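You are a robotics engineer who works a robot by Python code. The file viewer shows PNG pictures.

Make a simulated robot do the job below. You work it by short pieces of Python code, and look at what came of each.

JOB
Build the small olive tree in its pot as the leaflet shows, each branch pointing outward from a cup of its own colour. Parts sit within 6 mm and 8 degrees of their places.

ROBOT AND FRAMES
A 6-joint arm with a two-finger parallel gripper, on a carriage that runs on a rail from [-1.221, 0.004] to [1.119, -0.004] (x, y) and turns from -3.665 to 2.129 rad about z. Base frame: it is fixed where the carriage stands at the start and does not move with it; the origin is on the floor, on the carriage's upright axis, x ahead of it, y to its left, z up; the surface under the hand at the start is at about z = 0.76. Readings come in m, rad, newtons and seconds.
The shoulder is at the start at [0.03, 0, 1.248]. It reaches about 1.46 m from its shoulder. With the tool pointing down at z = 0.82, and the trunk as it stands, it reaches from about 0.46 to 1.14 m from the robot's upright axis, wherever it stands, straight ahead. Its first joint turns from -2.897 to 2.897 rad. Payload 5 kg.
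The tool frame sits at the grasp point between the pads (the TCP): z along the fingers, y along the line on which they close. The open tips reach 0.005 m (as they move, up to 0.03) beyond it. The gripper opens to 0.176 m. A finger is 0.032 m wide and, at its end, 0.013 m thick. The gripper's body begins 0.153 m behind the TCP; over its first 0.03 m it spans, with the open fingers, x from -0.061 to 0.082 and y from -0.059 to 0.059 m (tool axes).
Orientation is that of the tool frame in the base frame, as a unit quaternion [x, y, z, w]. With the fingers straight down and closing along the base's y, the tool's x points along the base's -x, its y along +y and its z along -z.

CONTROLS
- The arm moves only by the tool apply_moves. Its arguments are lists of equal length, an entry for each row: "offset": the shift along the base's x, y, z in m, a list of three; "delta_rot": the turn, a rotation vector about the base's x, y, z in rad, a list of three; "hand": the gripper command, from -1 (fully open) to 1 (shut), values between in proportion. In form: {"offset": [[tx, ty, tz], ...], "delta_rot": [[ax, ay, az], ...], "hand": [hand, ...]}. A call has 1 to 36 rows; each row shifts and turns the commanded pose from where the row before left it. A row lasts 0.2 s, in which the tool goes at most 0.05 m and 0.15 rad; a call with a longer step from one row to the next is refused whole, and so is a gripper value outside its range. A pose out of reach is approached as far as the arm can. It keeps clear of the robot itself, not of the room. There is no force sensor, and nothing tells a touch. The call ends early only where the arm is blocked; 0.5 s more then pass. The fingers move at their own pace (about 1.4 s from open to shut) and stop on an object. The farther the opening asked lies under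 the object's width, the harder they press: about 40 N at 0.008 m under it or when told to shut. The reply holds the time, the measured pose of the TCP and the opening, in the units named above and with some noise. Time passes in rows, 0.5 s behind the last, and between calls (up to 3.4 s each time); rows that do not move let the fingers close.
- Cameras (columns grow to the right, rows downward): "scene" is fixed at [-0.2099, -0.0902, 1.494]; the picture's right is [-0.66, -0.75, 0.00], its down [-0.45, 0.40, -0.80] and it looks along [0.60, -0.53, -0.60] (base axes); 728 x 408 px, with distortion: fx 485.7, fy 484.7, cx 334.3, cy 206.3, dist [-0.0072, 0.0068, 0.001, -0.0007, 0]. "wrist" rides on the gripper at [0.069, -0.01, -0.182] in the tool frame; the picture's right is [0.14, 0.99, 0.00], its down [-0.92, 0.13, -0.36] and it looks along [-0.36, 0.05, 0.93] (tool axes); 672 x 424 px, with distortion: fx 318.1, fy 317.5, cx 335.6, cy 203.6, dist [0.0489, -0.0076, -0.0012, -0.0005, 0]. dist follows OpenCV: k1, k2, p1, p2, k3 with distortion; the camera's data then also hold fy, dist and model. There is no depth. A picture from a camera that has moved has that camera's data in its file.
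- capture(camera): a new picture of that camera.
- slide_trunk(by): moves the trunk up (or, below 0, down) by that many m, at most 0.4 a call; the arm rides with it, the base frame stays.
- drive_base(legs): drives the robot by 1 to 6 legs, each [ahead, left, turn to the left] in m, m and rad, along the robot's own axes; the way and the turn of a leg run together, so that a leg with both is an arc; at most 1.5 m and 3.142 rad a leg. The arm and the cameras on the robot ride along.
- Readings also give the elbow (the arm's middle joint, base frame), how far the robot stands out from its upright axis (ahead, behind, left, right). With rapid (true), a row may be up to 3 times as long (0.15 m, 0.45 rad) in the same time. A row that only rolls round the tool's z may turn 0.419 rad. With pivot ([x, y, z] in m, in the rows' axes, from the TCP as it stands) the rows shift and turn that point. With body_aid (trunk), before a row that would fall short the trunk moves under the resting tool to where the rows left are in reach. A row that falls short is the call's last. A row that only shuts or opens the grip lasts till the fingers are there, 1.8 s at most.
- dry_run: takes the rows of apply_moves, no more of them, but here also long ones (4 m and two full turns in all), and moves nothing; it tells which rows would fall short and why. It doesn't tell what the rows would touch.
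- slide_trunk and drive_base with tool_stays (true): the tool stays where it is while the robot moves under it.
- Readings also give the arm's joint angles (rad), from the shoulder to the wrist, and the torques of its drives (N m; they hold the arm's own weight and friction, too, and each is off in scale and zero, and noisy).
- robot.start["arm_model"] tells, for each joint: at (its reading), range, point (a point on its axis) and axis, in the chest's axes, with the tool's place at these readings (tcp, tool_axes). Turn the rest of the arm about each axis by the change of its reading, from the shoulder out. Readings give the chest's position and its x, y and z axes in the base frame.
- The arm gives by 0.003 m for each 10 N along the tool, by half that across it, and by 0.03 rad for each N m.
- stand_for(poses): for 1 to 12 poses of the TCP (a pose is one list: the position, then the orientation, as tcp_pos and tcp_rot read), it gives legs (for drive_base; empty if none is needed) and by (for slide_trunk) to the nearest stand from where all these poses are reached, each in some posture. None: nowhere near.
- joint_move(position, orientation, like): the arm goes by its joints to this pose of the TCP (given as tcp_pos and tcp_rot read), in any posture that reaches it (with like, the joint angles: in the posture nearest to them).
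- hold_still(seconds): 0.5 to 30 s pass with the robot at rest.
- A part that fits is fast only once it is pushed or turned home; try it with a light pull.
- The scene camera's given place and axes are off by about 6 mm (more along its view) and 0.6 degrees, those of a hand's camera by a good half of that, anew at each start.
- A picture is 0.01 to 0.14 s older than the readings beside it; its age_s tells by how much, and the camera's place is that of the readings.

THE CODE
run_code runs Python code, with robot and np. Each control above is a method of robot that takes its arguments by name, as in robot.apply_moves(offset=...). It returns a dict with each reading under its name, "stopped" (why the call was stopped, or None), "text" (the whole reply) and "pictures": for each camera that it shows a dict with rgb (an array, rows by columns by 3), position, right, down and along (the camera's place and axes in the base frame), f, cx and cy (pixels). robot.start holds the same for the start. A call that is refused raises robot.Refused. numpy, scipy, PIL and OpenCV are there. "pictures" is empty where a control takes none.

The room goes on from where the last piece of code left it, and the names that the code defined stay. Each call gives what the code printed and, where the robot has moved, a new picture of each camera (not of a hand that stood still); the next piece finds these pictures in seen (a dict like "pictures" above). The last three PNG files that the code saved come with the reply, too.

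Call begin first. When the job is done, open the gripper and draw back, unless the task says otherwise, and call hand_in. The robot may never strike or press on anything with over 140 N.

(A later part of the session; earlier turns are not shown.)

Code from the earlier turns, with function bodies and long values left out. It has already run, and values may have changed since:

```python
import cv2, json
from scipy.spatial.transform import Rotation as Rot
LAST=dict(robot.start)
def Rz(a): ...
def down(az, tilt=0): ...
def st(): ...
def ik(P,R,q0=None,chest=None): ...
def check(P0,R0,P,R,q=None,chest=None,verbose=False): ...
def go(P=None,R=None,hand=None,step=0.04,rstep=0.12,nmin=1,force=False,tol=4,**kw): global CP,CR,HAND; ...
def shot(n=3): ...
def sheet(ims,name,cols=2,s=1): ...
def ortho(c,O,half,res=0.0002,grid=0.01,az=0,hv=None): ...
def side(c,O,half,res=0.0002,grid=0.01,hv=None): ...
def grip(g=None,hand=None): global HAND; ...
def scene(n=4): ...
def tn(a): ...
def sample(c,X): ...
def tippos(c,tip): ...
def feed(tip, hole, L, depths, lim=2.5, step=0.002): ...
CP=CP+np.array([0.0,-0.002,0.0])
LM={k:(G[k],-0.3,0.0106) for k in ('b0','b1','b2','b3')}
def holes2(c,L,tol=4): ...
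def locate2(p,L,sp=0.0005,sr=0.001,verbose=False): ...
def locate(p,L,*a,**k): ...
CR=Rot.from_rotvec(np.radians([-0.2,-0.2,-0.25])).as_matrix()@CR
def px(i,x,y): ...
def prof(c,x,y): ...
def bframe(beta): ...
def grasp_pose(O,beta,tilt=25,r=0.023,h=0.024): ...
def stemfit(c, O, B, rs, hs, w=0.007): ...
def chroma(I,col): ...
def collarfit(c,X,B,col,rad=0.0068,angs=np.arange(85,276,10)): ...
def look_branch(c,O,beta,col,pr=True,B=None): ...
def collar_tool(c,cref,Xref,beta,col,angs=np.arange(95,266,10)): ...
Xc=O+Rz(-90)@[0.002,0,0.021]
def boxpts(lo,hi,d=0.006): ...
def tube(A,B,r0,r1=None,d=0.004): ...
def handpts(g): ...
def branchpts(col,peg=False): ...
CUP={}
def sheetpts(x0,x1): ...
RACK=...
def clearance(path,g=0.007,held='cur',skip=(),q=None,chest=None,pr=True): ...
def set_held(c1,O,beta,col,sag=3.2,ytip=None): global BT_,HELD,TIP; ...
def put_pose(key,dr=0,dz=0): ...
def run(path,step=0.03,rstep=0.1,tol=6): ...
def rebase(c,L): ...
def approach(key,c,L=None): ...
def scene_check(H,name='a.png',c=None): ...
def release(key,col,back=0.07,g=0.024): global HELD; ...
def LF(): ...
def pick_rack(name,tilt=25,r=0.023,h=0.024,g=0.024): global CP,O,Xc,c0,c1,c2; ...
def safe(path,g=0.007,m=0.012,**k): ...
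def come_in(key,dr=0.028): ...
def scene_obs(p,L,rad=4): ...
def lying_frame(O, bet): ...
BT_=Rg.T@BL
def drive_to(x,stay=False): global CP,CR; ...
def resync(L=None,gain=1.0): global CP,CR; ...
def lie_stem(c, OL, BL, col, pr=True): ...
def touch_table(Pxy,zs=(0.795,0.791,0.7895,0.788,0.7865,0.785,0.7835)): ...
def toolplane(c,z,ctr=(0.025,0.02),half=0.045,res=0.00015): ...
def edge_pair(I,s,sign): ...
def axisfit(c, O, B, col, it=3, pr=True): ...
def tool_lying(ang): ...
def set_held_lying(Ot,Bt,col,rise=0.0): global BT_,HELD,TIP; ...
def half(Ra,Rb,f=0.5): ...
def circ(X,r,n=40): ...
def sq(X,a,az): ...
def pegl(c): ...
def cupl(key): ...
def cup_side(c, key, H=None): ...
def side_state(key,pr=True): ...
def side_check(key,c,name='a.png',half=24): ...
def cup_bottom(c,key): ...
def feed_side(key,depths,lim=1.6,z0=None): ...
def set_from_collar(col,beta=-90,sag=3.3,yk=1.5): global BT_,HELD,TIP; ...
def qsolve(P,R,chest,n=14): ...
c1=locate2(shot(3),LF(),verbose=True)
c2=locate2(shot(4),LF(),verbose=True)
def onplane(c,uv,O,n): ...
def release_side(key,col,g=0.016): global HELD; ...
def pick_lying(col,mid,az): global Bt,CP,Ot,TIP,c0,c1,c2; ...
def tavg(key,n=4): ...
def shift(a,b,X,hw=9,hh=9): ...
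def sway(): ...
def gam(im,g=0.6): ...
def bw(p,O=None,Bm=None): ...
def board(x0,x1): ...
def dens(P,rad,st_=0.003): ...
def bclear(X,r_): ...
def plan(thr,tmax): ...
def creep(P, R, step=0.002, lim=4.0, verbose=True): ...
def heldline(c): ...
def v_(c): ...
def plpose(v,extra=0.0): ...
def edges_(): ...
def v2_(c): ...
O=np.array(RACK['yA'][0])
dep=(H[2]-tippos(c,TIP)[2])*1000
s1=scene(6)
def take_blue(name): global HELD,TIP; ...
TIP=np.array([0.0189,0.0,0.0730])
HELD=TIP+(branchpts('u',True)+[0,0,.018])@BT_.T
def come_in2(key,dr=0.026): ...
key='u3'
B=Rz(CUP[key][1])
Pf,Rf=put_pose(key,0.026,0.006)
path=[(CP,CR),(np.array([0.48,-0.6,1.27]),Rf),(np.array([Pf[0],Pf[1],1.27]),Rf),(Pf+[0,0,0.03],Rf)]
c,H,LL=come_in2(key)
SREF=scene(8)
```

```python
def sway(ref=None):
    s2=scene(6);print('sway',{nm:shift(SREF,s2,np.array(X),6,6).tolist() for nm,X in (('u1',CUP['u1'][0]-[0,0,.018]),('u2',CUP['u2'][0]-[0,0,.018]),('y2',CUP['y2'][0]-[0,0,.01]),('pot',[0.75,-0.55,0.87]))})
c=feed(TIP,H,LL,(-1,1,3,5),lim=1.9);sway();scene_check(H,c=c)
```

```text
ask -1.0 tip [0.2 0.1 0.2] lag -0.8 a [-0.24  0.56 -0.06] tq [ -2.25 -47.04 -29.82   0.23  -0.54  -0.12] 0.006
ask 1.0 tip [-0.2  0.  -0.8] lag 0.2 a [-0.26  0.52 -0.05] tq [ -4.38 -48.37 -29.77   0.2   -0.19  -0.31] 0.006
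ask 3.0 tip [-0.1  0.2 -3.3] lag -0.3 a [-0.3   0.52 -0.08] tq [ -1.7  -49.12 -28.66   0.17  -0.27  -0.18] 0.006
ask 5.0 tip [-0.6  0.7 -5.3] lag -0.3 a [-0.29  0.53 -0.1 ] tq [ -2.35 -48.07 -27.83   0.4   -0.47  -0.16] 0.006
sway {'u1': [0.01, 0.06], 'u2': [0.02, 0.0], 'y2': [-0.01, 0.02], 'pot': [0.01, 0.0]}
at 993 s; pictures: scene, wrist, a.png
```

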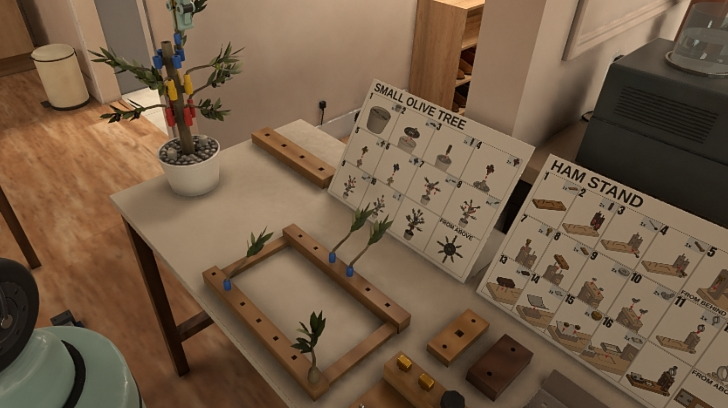

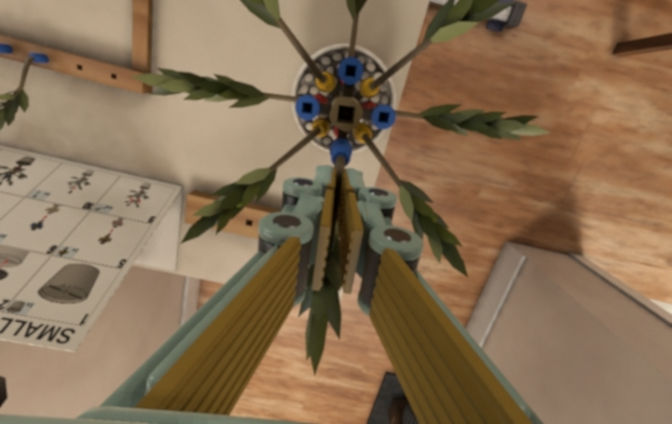

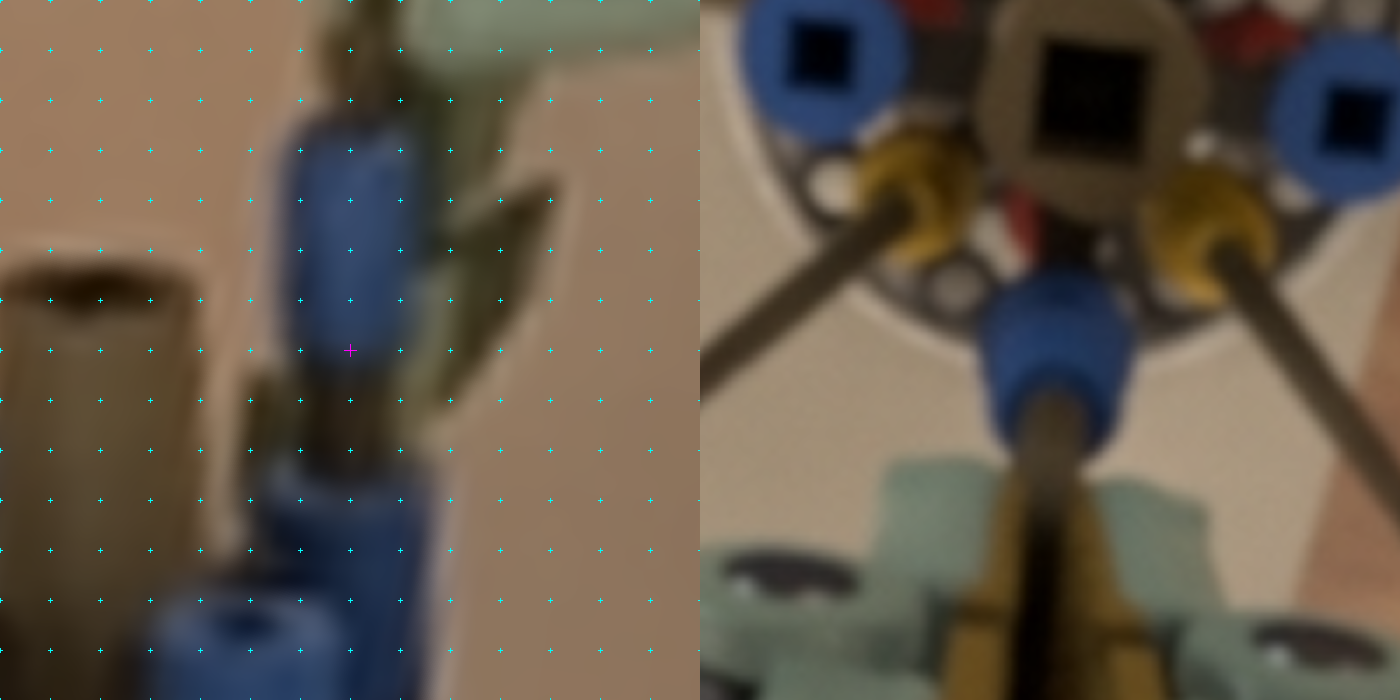

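```python
def finish(key,col='u'):
    c=feed(TIP,H,LL,(8,11,14,16,17.5,19),lim=1.9);sway();dep=(H[2]-tippos(c,TIP)[2])*1000
    s1=scene(6);print('depth',dep);assert dep>17
    release(key,col,back=0.11,g=0.018);LM.pop(key)
    sheet([side(x,H+[0,0,0.012],0.035,0.00014,0.005) for x in (s1,scene(6))],'b.png',2,1)
finish(key)
path=[(CP,CR),(CP+[0,0,0.02],CR),(np.array([0.55,-0.6,1.27]),down(90,5)),(np.array([0.3233,-0.6,1.0]),down(90,5))];safe(path,0.018);run(path,step=0.035);c=resync();st()
take_blue('uB')
```

```text
ask 8.0 tip [-0.2  0.3 -7.9] lag 0.1 a [-0.3   0.53 -0.08] tq [  1.13 -49.36 -28.94   0.4   -0.08  -0.2 ] 0.006
ask 11.0 tip [ -0.7   0.1 -11. ] lag -0.0 a [-0.32  0.59 -0.08] tq [ -0.93 -47.41 -29.17   0.26  -0.54  -0.41] 0.006
ask 14.0 tip [ -0.8   0.1 -13.2] lag 0.8 a [-0.3   0.52 -0.08] tq [ -0.65 -48.9  -30.2    0.4   -0.22  -0.22] 0.006
ask 16.0 tip [ -0.8   0.1 -15.5] lag 0.5 a [-0.26  0.52 -0.06] tq [ -1.55 -49.34 -29.51   0.31  -0.15  -0.32] 0.006
ask 17.5 tip [ -0.8   0.1 -16.6] lag 0.9 a [-0.27  0.51 -0.07] tq [ -3.68 -47.71 -28.68   0.09  -0.03  -0.19] 0.006
ask 19.0 tip [ -0.9   0.1 -18.9] lag 0.1 a [-0.26  0.55 -0.07] tq [ -2.6  -47.99 -29.53   0.21  -0.22  -0.41] 0.006
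sway {'u1': [0.01, 0.02], 'u2': [0.01, 0.0], 'y2': [0.02, 0.01], 'pot': [0.01, 0.01]}
depth 18.87493531824047
clear: {} min|q6| 0.84 q end [ 1.63  0.36  0.    2.02 -0.01  0.84 -0.05]
locate2 ['b0', 'b1', 'b2', 'k2', 'k3', 'k7'] res 0.15 [ 0.1   0.71 -1.11] [ 0.07  0.01 -0.1 ]
resync [ 0.6  0.9 -0.1] [-0.01  0.24  0.2 ]
tcp [ 0.3235 -0.5994  1.0017] err mm [-0.4 -0.3  1.8] deg [-0.05 -0.01  0.14] gap 0.018 q [1.627, 0.361, 0.0, 2.021, -0.012, 0.846, -0.052] t 1005.3
clear: {'hand-rack_uC': (9, [0.323, -0.59, 0.842]), 'hand-rack': (25, [0.323, -0.59, 0.842])} min|q6| 0.52 q end [ 1.63  0.55  0.    2.15 -0.01  0.52 -0.05]
locate2 ['b0', 'b1', 'k2', 'k3', 'k7'] res 0.15 [ 0.61  0.17 -1.53] [ 0.03 -0.   -0.09]
stem [-0.11 -0.28 -0.4  -0.5  -0.4 ] yaw -0.8 collar [-1.21 -0.71 21.  ] rad 6.55 e 0.21 in tool: stem y 0.62 collar [22.61  0.2  85.  ]
locate2 ['b0', 'k2', 'k3', 'k7'] res 0.2 [ 0.63 -0.02 -0.76] [ 0.05  0.03 -0.07]
stem [-0.12 -0.19 -0.29 -0.37 -0.32] yaw -0.6 collar [-2.  -0.4 21. ] rad 6.75 e 0.10 in tool: stem y -0.66 collar [23.44 -1.09 33.32]
gap 0.0059
closed (array([ 0.0236, -0.0012,  0.0335]), np.float64(0.006495783416381529), np.float64(6.227405537946373e-05)) [ 0.0007  0.0002 -0.0005]
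[ 0.2  0.1 -0.5] 0.0059 (array([ 0.0237, -0.0012,  0.0335]), np.float64(0.006399978587219018), np.float64(0.00010187438532531439))
[ 0.3  0.1 -0.1] 0.0059 (array([ 0.0238, -0.0012,  0.0335]), np.float64(0.0062125944572307785), np.float64(0.0001339077634314703))
[ 0.3 -0.3 -0.4] 0.0059 (array([ 0.0242, -0.0011,  0.0336]), np.float64(0.005785446812490884), np.float64(0.00018287280108919763))
locate2 ['b0', 'k2', 'k3', 'k7'] res 0.19 [ 0.32  0.91 -0.93] [ 0.04  0.01 -0.04]
hole (array([ 0.3234, -0.566 ,  0.7888]), np.float64(-1.9337662931589932), np.float64(0.006803108120047306), np.float64(6.088043833656471e-05)) (array([ 0.0236, -0.001 ,  0.0335]), np.float64(0.0058239606023442365), np.float64(0.00011971391838922282))
collar top off hole [-1.965  -0.4788 21.    ]
tip by hole [18.5946 -0.3963 72.2211]
tip by hole [18.5946 -0.3963 72.2211]
TIP [18.5946 -0.3685 72.2211]
clear: {'hand-rack_uC': (11, [0.323, -0.612, 0.887]), 'held-rack': (27, [0.323, -0.612, 0.887]), 'held-rack_uC': (9, [0.323, -0.612, 0.887])} min|q6| 0.64 q end [ 1.63  0.36  0.    1.98 -0.01  0.89 -0.04]
at 1018 s; pictures: scene, wrist, b.png, a.png
```

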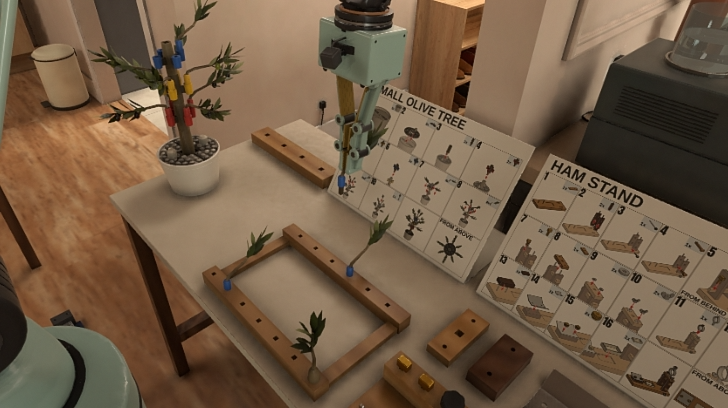

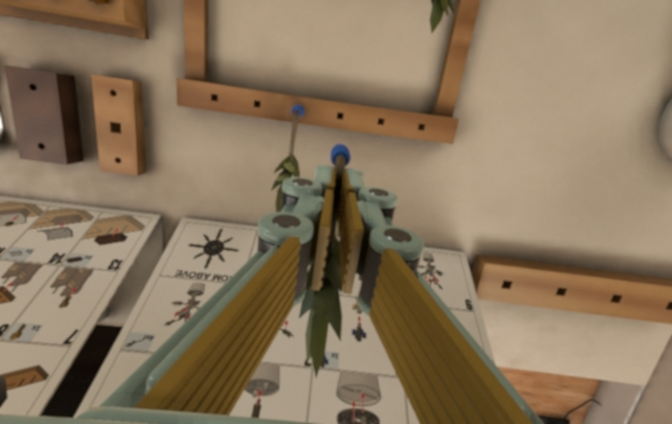

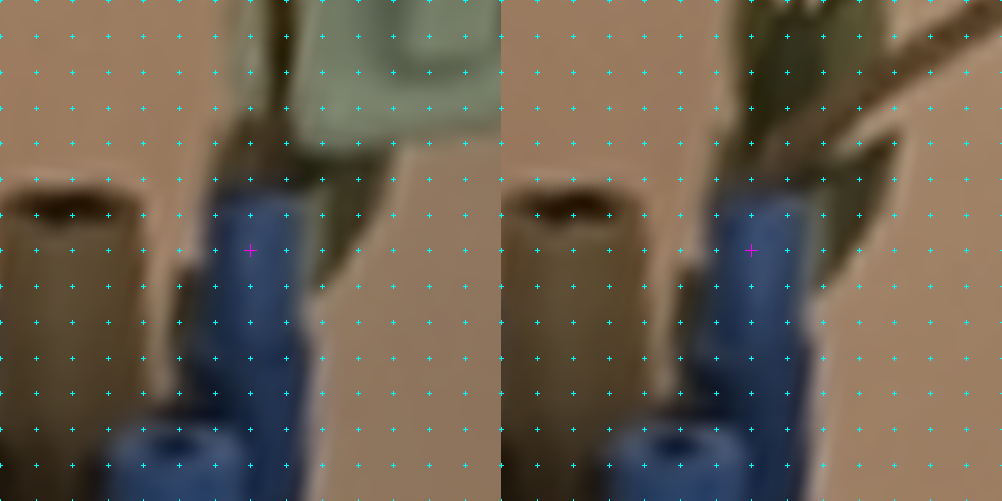

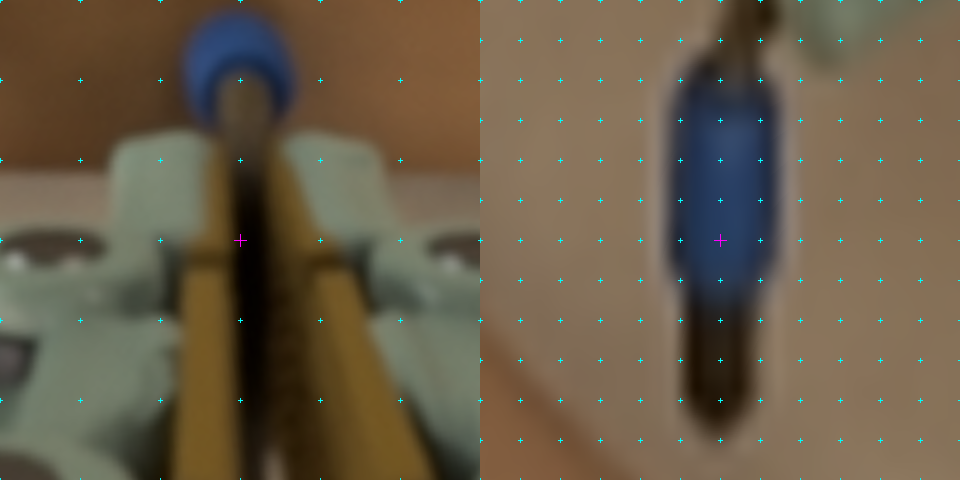

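```python
TIP=np.array([0.0187,-0.0003,0.0723]);HELD=TIP+(branchpts('u',True)+[0,0,.018])@BT_.T
def to_cup(key,azs,zc=1.3):
    global c,H,LL,SREF,B
    B=Rz(CUP[key][1]);Pf,Rf=put_pose(key,0.026,0.006);P0=np.array([0.5,-0.55,zc]);P1=np.array([Pf[0],Pf[1],zc])
    path=[(CP,CR)]+[(P0+(P1-P0)*i/len(azs),down(a,5)) for i,a in enumerate(azs)]+[(P1,Rf),(Pf+[0,0,0.03],Rf)];safe(path,0.006)
    q=np.array(LAST['joint angles'])
    for (Pa_,Ra_),(Pb_,Rb_) in zip(path[:-1],path[1:]): q=check(Pa_,Ra_,Pb_,Rb_,q)[2]
    clearance([path[-1],(Pf,Rf),put_pose(key,0,0.004),put_pose(key,0,-0.0195)],0.018,q=q)
    run(path,step=0.035);c,H,LL=come_in2(key);SREF=scene(8);scene_check(H,c=c)
key='u1';to_cup(key,(130,200))
```

```text
clear: {'held-tree': (39, [0.791, -0.438, 1.214])} min|q6| 0.92 q end [ 0.78  0.17  0.    1.8  -0.02  1.14 -2.43]
clear: {'held-tree': (2, [0.794, -0.464, 1.158]), 'hand-tree': (23, [0.794, -0.464, 1.158]), 'held-br_y0': (29, [0.794, -0.464, 1.158]), 'held-br_y1': (29, [0.794, -0.464, 1.158])} min|q6| 1.04 q end [ 0.81  0.22  0.    1.84 -0.02  1.04 -2.45]
locate2 ['topu', 'u0', 'u1', 'u2', 'k0', 'k3', 'k4', 'k5', 'k6', 'k7'] res 0.17 [ 0.06  1.21 -0.65] [ 0.05 -0.06  0.1 ]
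[-1.4 -0.4  0.3] [ 0.44 -0.55 -0.14] [24.0919 -0.9766 33.5503]
hole off nominal [-0.32 -0.05  0.4 ] ['topu', 'u0', 'u2', 'k0', 'k3', 'k4', 'k5', 'k6', 'k7']
 servo d [-0.79 -0.6  -1.05] a [ 0.11 -0.22 -0.14]
 servo d [-0.19 -0.39  0.22] a [ 0.1  -0.29 -0.12]
 servo d [-0.33 -0.38  0.37] a [ 0.1  -0.21 -0.12]
 servo d [0.29 0.39 0.14] a [ 0.11 -0.26 -0.1 ]
['topu', 'u0', 'u2', 'k3', 'k4', 'k5', 'k7']
at 1032 s; pictures: scene, wrist, a.png
```

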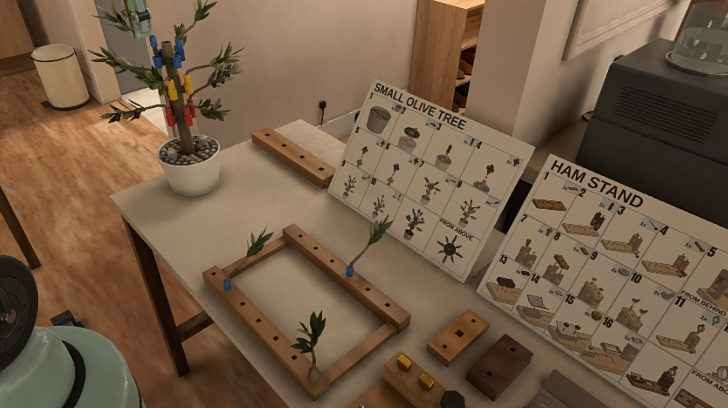

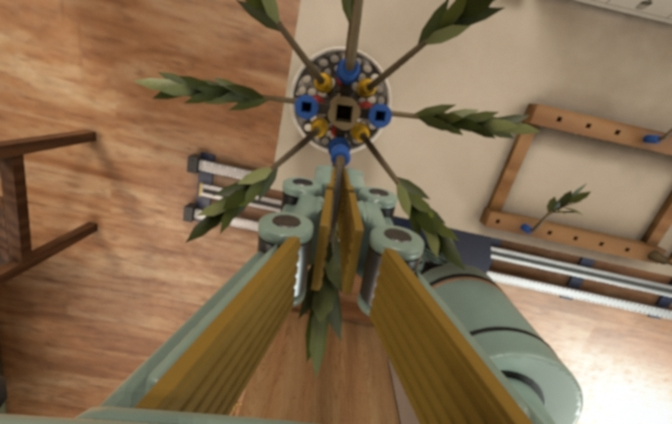

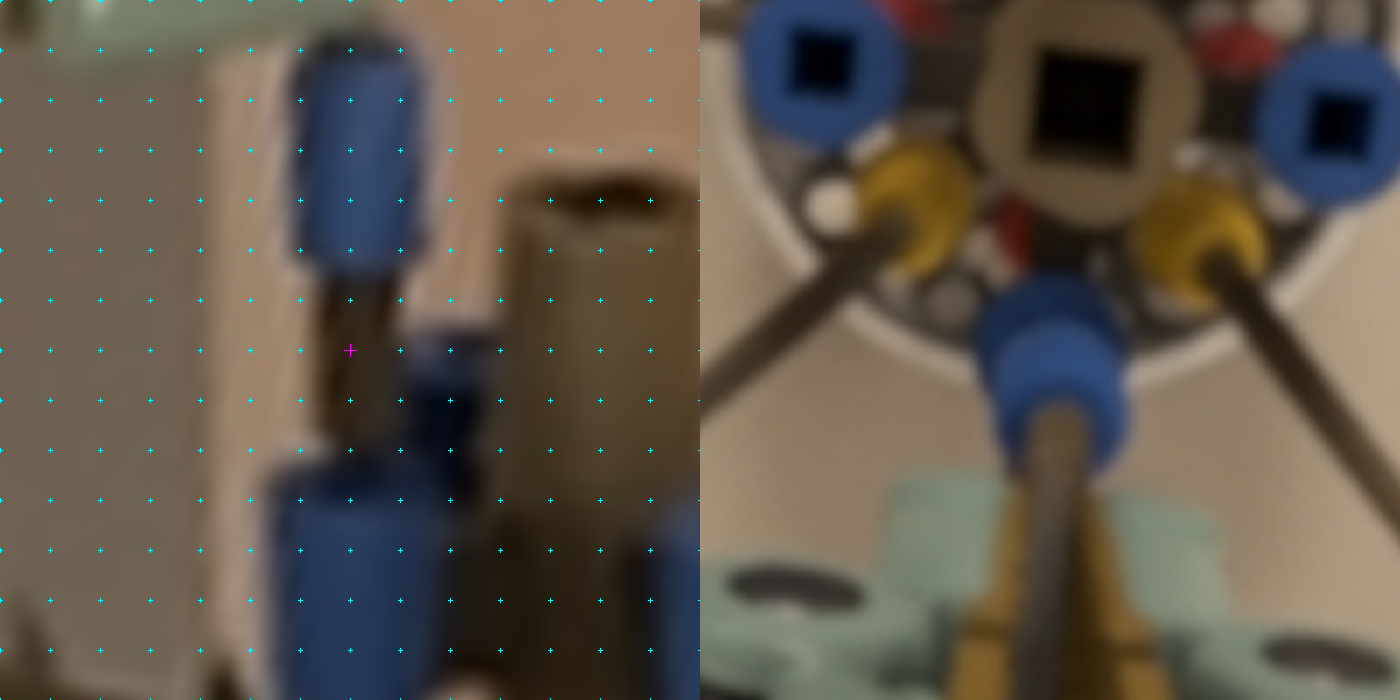

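```python
go(CP+[0.0002,0.00025,-0.0005],tol=6)
c=feed(TIP,H,LL,(-1,1,3,5),lim=1.9);sway();scene_check(H,c=c)
```

```text
ask -1.0 tip [0.3 0.5 0.9] lag -0.1 a [ 0.07 -0.18 -0.14] tq [ -1.22 -37.54 -28.45   0.11  -0.51  -0.15] 0.0059
ask 1.0 tip [-0.3 -0.1 -0.9] lag 0.1 a [ 0.13 -0.24 -0.12] tq [ -2.08 -37.25 -27.71   0.11  -0.51  -0.15] 0.0059
ask 3.0 tip [ 0.4  0.2 -3.8] lag -0.8 a [ 0.08 -0.22 -0.12] tq [ -3.35 -38.67 -28.64   0.29  -0.67  -0.33] 0.0059
ask 5.0 tip [ 0.5 -0.  -6.3] lag -1.3 a [ 0.09 -0.21 -0.14] tq [ -2.79 -38.04 -29.8   -0.03  -0.65  -0.09] 0.0059
sway {'u1': [-0.03, -0.01], 'u2': [-0.0, 0.01], 'y2': [0.01, 0.01], 'pot': [0.02, 0.0]}
at 1035 s; pictures: scene, wrist, a.png
```

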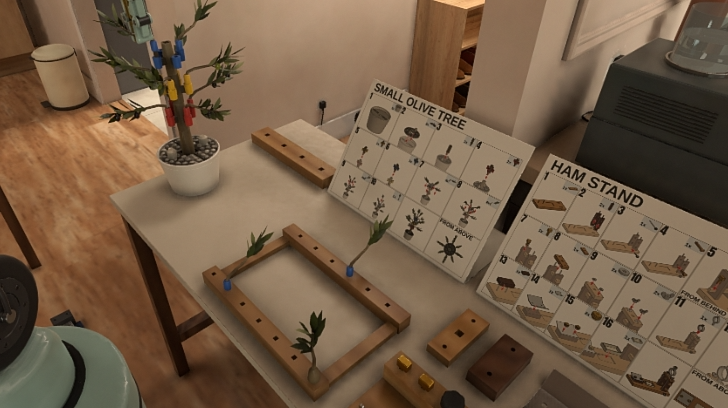

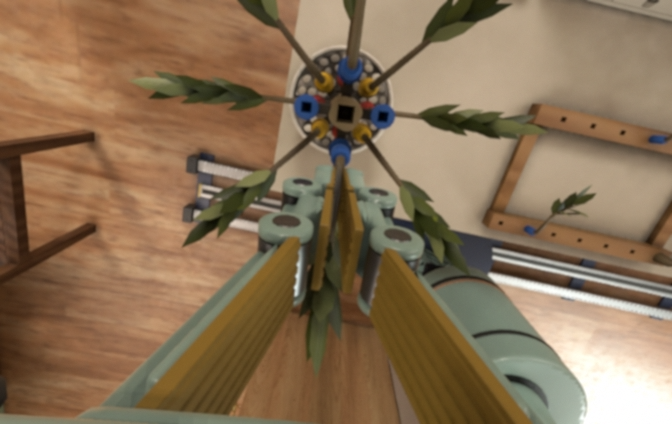

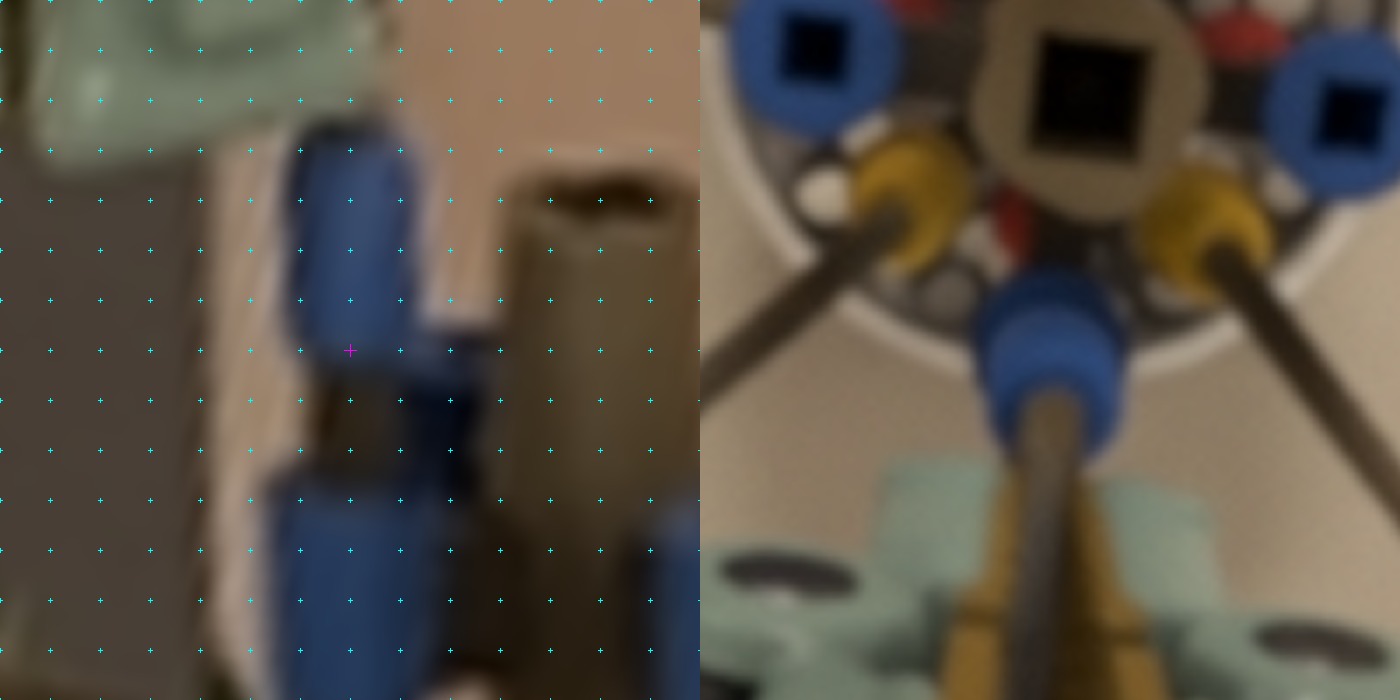

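```python
finish(key)
path=[(CP,CR),(CP+[0,0,0.04],CR),(np.array([0.64,-0.5,1.3]),down(200,5)),(np.array([0.48,-0.56,1.22]),down(120,5)),(np.array([0.2713,-0.6,1.0]),down(90,5))];safe(path,0.018);run(path,step=0.035);c=resync();st()
take_blue('uC')
```

```text
ask 8.0 tip [ 0.6 -0.1 -7. ] lag 1.0 a [ 0.09 -0.23 -0.15] tq [ -3.52 -39.2  -27.7    0.31  -0.55  -0.41] 0.0059
ask 11.0 tip [ 0.7 -0.2 -9.4] lag 1.6 a [ 0.1  -0.26 -0.14] tq [  0.01 -38.71 -28.86   0.07  -1.02  -0.04] 0.0059
ask 14.0 tip [  0.6  -0.2 -13.7] lag 0.3 a [ 0.09 -0.23 -0.15] tq [ -1.65 -39.76 -27.83   0.3   -0.36  -0.05] 0.0059
ask 16.0 tip [  0.7  -0.  -14.8] lag 1.2 a [ 0.13 -0.22 -0.12] tq [ -2.84 -39.22 -27.36   0.05  -0.87  -0.05] 0.0059
ask 17.5 tip [  0.2  -0.1 -16.7] lag 0.8 a [ 0.14 -0.27 -0.13] tq [ -1.94 -39.93 -27.5    0.21  -0.64  -0.27] 0.0059
ask 19.0 tip [  0.2  -0.1 -17.6] lag 1.4 a [ 0.11 -0.23 -0.13] tq [ -2.31 -38.19 -28.4   -0.02  -0.75  -0.24] 0.0059
sway {'u1': [-0.04, -0.04], 'u2': [-0.02, 0.02], 'y2': [0.01, 0.01], 'pot': [0.01, 0.0]}
depth 17.612513039001023
clear: {} min|q6| 0.85 q end [ 1.71  0.37  0.    2.01 -0.02  0.85 -0.13]
locate2 ['b0', 'b1', 'b2', 'k2', 'k3', 'k7'] res 0.1 [ 0.41  0.48 -0.64] [ 0.04 -0.02 -0.05]
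resync [1.6 0.3 0.2] [ 0.26 -0.24  0.07]
tcp [ 0.273  -0.6006  1.0006] err mm [ 0.1 -0.9  0.4] deg [-0.07  0.07  0.08] gap 0.018 q [1.71, 0.368, 0.0, 2.005, -0.012, 0.857, -0.134] t 1052.0
clear: {'hand-rack': (25, [0.271, -0.59, 0.842])} min|q6| 0.53 q end [ 1.71  0.56  0.    2.14 -0.02  0.53 -0.12]
locate2 ['b0', 'k2', 'k3', 'k7'] res 0.13 [ 0.74  0.42 -0.86] [ 0.01  0.01 -0.04]
stem [-0.13 -0.27 -0.28 -0.35 -0.4 ] yaw -0.6 collar [-1.1  -0.59 21.  ] rad 6.57 e 0.14 in tool: stem y -0.69 collar [24.83 -0.87 83.93]
locate2 ['k2', 'k3', 'k7'] res 0.07 [ 0.13  0.33 -0.9 ] [-0.    0.01  0.03]
stem [-0.07 -0.1  -0.12 -0.21 -0.19] yaw -0.3 collar [-1.88 -0.41 21.  ] rad 6.72 e 0.08 in tool: stem y -0.00 collar [24.87 -0.36 34.15]
gap 0.0058
closed (array([ 0.0248, -0.0007,  0.0341]), np.float64(0.006438473641304965), np.float64(7.704532085848258e-05)) [-0.0002 -0.0009  0.0001]
[-0.3 -0.9  0.4] 0.0058 (array([ 0.0247, -0.0007,  0.0341]), np.float64(0.006443977132876208), np.float64(8.049189614621606e-05))
[-0.7 -0.7 -0.2] 0.0058 (array([ 0.0251, -0.0007,  0.0342]), np.float64(0.006094795393780005), np.float64(8.113488309123374e-05))
[-0.4 -0.1 -0.2] 0.0058 (array([ 0.0249, -0.0006,  0.0342]), np.float64(0.005981336761741318), np.float64(6.350959005534327e-05))
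locate2 ['b0', 'k2', 'k3', 'k7'] res 0.12 [ 0.31  0.82 -0.94] [ 0.04  0.05 -0.05]
hole (array([ 0.2714, -0.5658,  0.7888]), np.float64(0.222622430465554), np.float64(0.006790155085407373), np.float64(6.526093841578239e-05)) (array([ 0.0254, -0.0006,  0.0342]), np.float64(0.00549750014000471), np.float64(0.00017327240801508993))
collar top off hole [-1.8373 -0.5134 21.    ]
tip by hole [19.9229  0.768  72.8698]
tip by hole [19.9229  0.768  72.8698]
TIP [19.9229  0.0972 72.8698]
clear: {'held-rack': (27, [0.271, -0.612, 0.887])} min|q6| 0.64 q end [ 1.71  0.36  0.    1.97 -0.01  0.9  -0.12]
at 1065 s; pictures: scene, wrist, b.png, a.png
```

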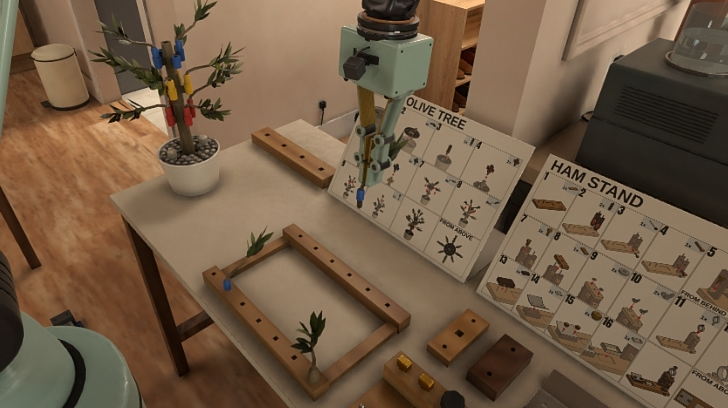

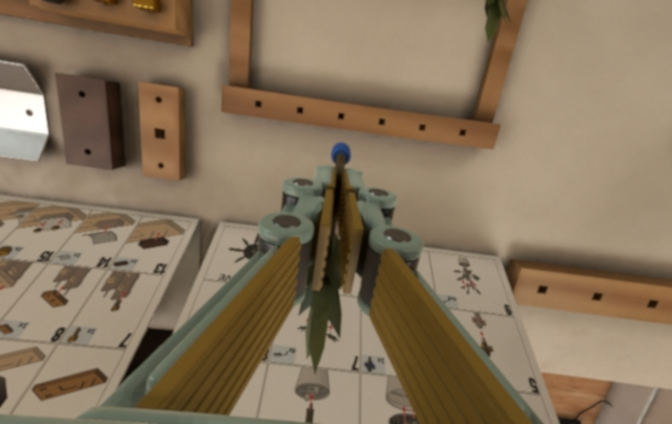

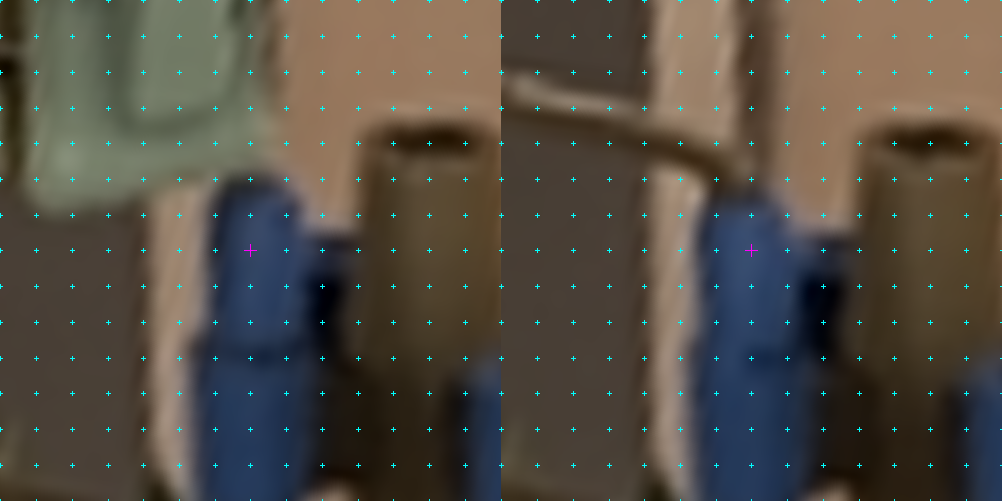

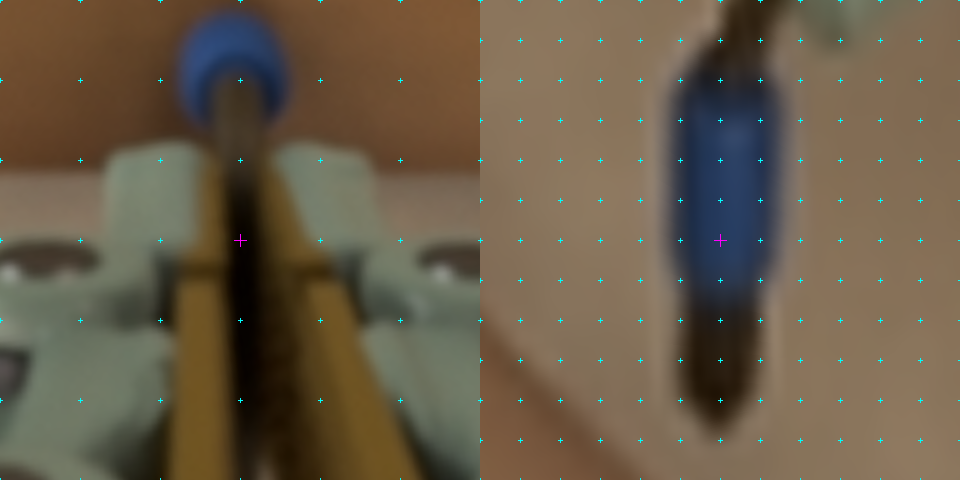

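```python
TIP=np.array([0.0200,0.0002,0.0729]);HELD=TIP+(branchpts('u',True)+[0,0,.018])@BT_.T
key='u0';to_cup(key,(120,170),zc=1.32)
```

```text
clear: {'held-tree': (39, [0.876, -0.507, 1.214])} min|q6| 0.92 q end [ 0.76  0.35  0.    1.53 -0.03  1.28 -0.84]
clear: {'held-tree': (2, [0.85, -0.509, 1.159]), 'held-br_u3': (27, [0.85, -0.509, 1.182]), 'held-br_u1': (27, [0.85, -0.509, 1.182]), 'hand-tree': (24, [0.85, -0.509, 1.159]), 'hand-br_u3': (29, [0.85, -0.509, 1.159]), 'hand-br_u1': (29, [0.85, -0.509, 1.159]), 'held-br_y3': (29, [0.85, -0.509, 1.159]), 'held-br_y0': (29, [0.85, -0.509, 1.159])} min|q6| 1.16 q end [ 0.79  0.35  0.    1.65 -0.04  1.16 -0.86]
locate2 ['b2', 'topu', 'u0', 'u2'] res 0.09 [-0.48  0.93 -0.26] [-0.01 -0.01 -0.02]
[-2.  -0.3  0.4] [-0.43 -0.34 -0.27] [22.9408 -0.3399 33.9948]
hole off nominal [0.05 0.02 0.4 ] ['b2', 'topu', 'u2']
 servo d [ 0.2   0.03 -1.46] a [-0.51 -0.59 -0.31]
 servo d [ 0.06 -0.06 -0.67] a [-0.47 -0.37 -0.27]
['b2', 'topu', 'u2']
at 1076 s; pictures: scene, wrist, a.png
```

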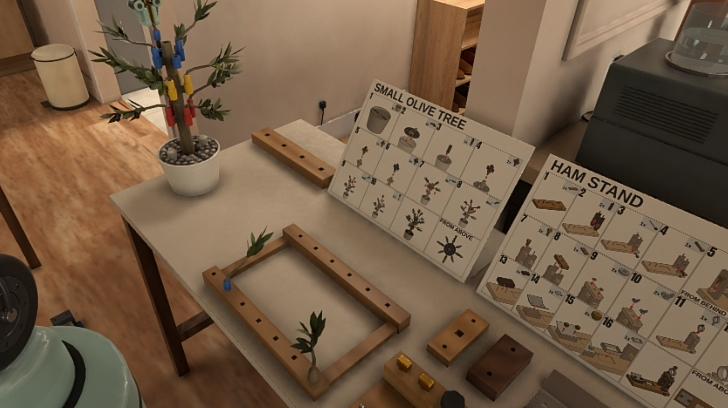

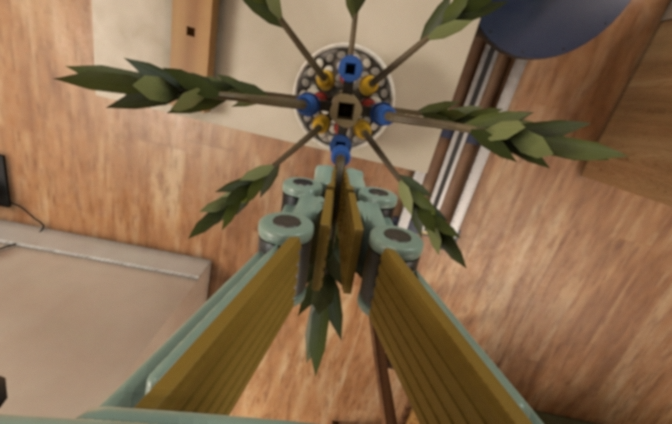

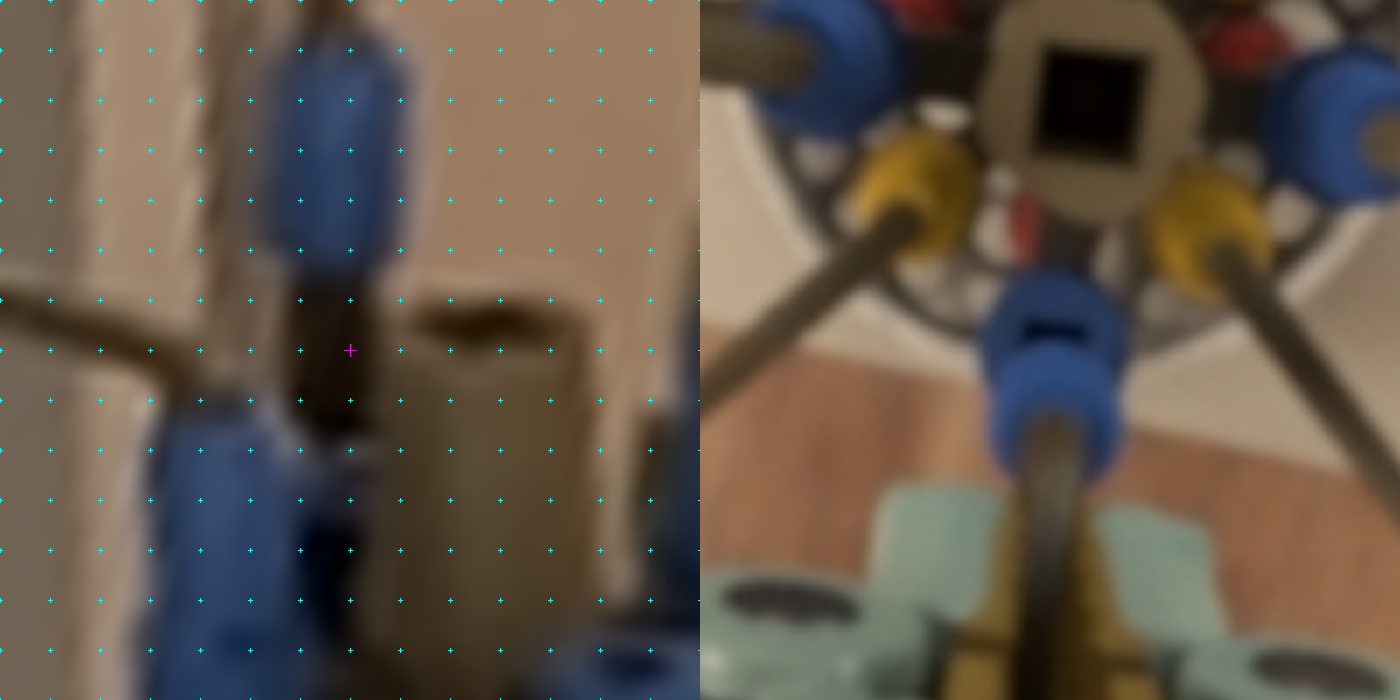

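```python
go(CP+[0.012,0.001,0.035],step=0.008,tol=6);c3=locate2(shot(5),LM,verbose=True);st();s3=scene(10)
print(collar_tool(c3,c1,Xc,-90,'u'),collar_tool(c2,c1,Xc,-90,'u'))
def px(c,x0,y0,x1,y1,s): return cv2.resize(np.uint8(np.clip(c['rgb'],0,255))[y0:y1,x0:x1],None,fx=s,fy=s,interpolation=cv2.INTER_CUBIC)
sheet([px(x,300,130,380,210,7) for x in (c2,c3)]+[side(s3,tippos(c3,TIP)+[0,0,0.02],0.035,0.000125,0.005)]+[px(x,285,298,365,378,7) for x in (c2,c3)],'a.png',3,1)
```

```text
locate2 ['b2', 'topu', 'u0', 'u2'] res 0.1 [-0.31  1.44  0.03] [-0.07 -0.   -0.  ]
tcp [ 0.8634 -0.5083  1.2181] err mm [-1.  -0.6  1.9] deg [-0.43 -0.37 -0.36] gap 0.0058 q [0.771, 0.333, 0.0, 1.545, -0.037, 1.271, -0.845] t 1077.2
(array([ 0.0227, -0.0004,  0.034 ]), np.float64(0.006030682274816903), np.float64(0.0001838042529026301)) (array([ 0.0254, -0.0006,  0.0342]), np.float64(0.00549750014000471), np.float64(0.00017327240801508993))
at 1077 s; pictures: scene, wrist, a.png
```

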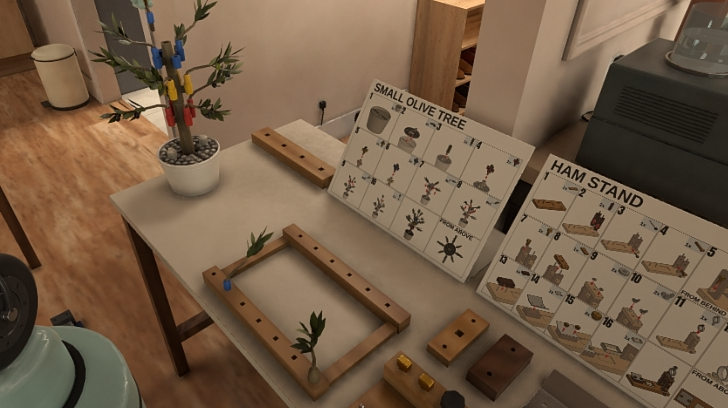

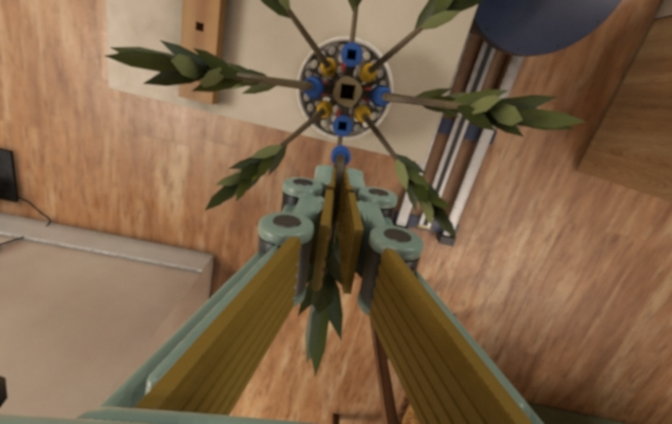

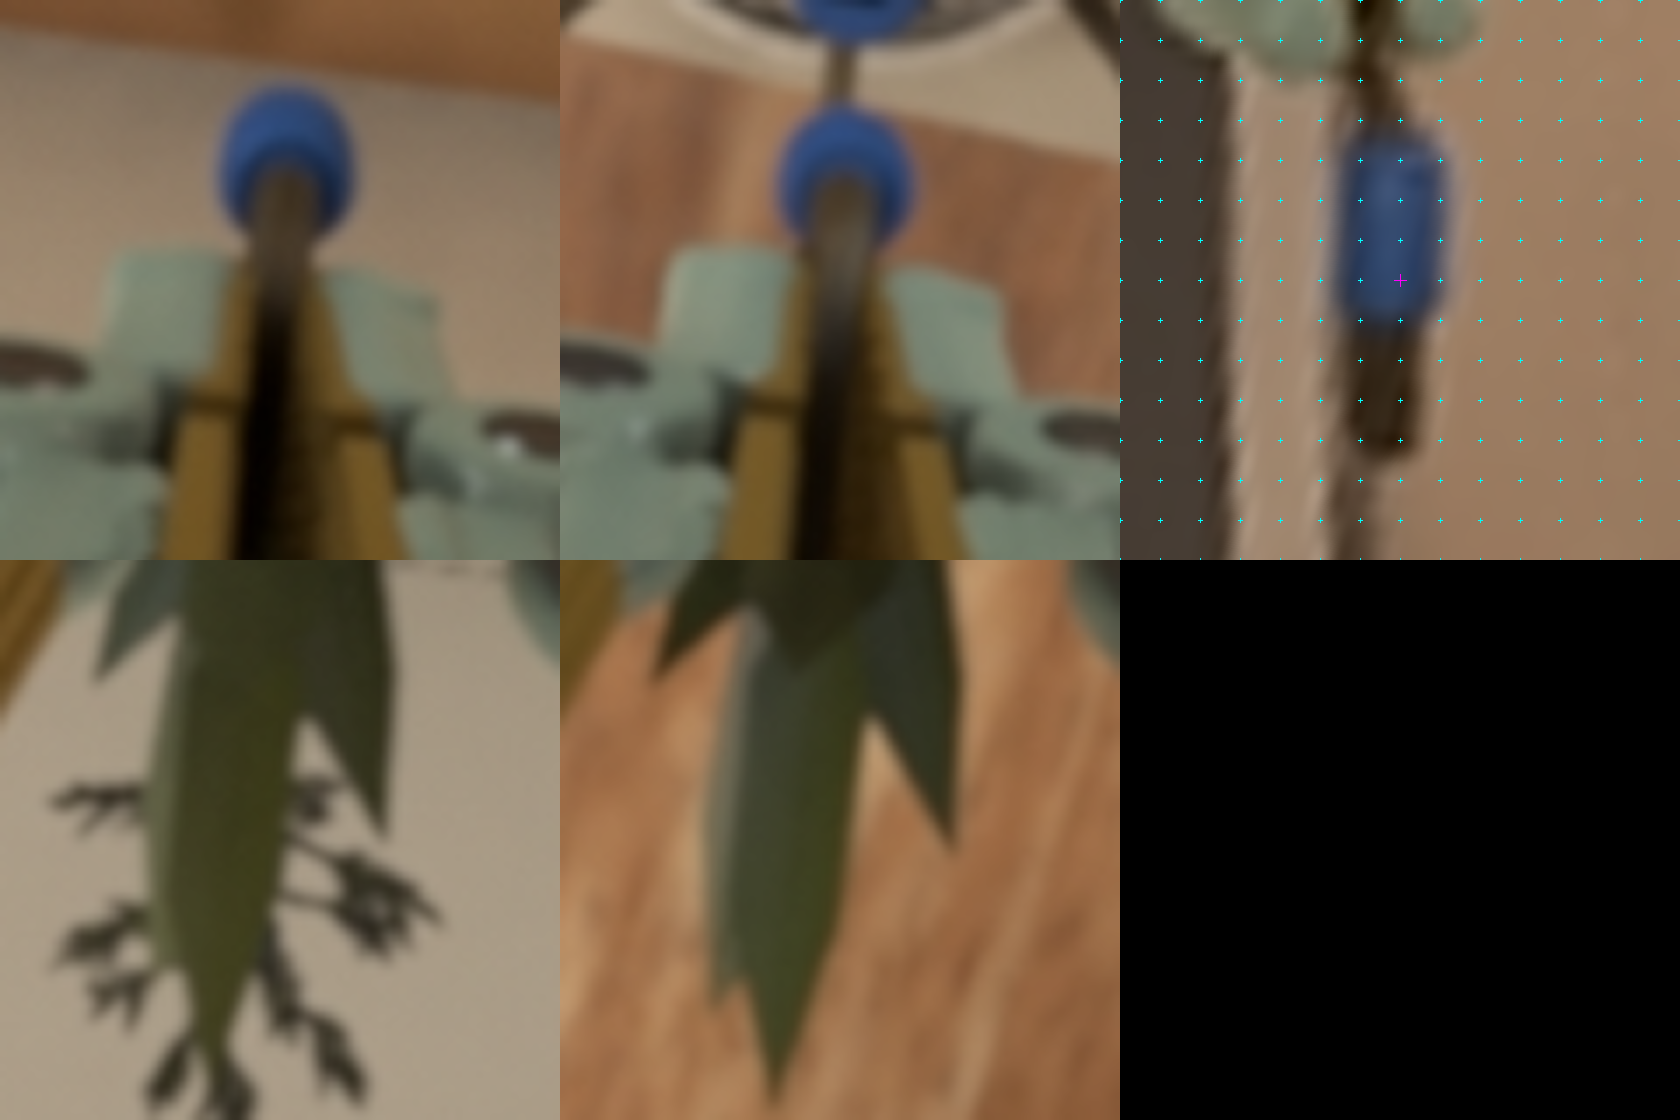

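```python
def peg_lat(c,s,hs=(0.003,0.006,0.009,0.012,0.024,0.028,0.032),col='u'):
    # lateral offsets of peg and collar from the model axis, in the scene's view
    T=tippos(c,TIP);u=(c['T'][1]@BT_)[:,2];d=T-s['position'];d[2]=0;d/=np.linalg.norm(d);e=np.cross(d,[0,0,1]);out=[]
    for h in hs:
        w=0.008 if h<0.018 else 0.012;x=np.linspace(-w,w,97);I=sample(s,T+u*h+x[:,None]*e)
        a,b=edge_pair(I[:,0],x,-1);out.append(((a+b)/2,b-a))
    out=np.array(out);print('lat',(out[:,0]*1000).round(2),'w',(out[:,1]*1000).round(1),'e in tool',(c['T'][1].T@e).round(2));return out[:,0],c['T'][1].T@e
Tw=CP+CR@TIP+[0.012,-0.012,0.0];obs=[];ims=[]
for a in (0,55):
    Rk=Rz(a)@put_pose(key)[1];path=[(CP,CR),(Tw-Rk@TIP,Rk)];safe(path,0.006,m=0.015);run(path,step=0.01,rstep=0.06)
    c3=locate2(shot(4),LM,verbose=True);s3=scene(10);print(collar_tool(c3,c1,Xc,-90,'u')[0]*1000);obs.append(peg_lat(c3,s3));ims.append(side(s3,tippos(c3,TIP)+[0,0,0.02],0.035,0.000125,0.005))
sheet(ims,'a.png',2,1)
```

```text
clear: {'held-tree': (36, [0.87, -0.514, 1.216])} min|q6| 1.29 q end [ 0.77  0.37  0.    1.5  -0.03  1.29 -0.85]
locate2 ['b2', 'topu', 'u0', 'u2'] res 0.11 [-0.6   1.08 -0.03] [ 0.    0.01 -0.02]
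[22.0663  0.1315 33.9188]
lat [-2.1  -1.83 -1.42 -1.46 -1.22 -0.94 -0.82] w [ 8.5  8.7  8.9  8.9 13.5 12.7 13.7] e in tool [ 0.46 -0.89  0.03]
clear: {} min|q6| 1.23 q end [ 0.76  0.32  0.    1.58 -0.04  1.23 -1.8 ]
locate2 ['topu', 'u0', 'u2', 'k0', 'k4'] res 0.1 [-0.74  1.03 -0.06] [-0.02 -0.04  0.01]
[22.7302 -0.805  33.9817]
lat [-3.15 -3.21 -3.18 -2.86 -2.24 -1.85 -1.39] w [ 6.8  7.5  7.   6.8 14.  14.3 13.4] e in tool [ 0.99 -0.13  0.03]
at 1082 s; pictures: scene, wrist, a.png
```

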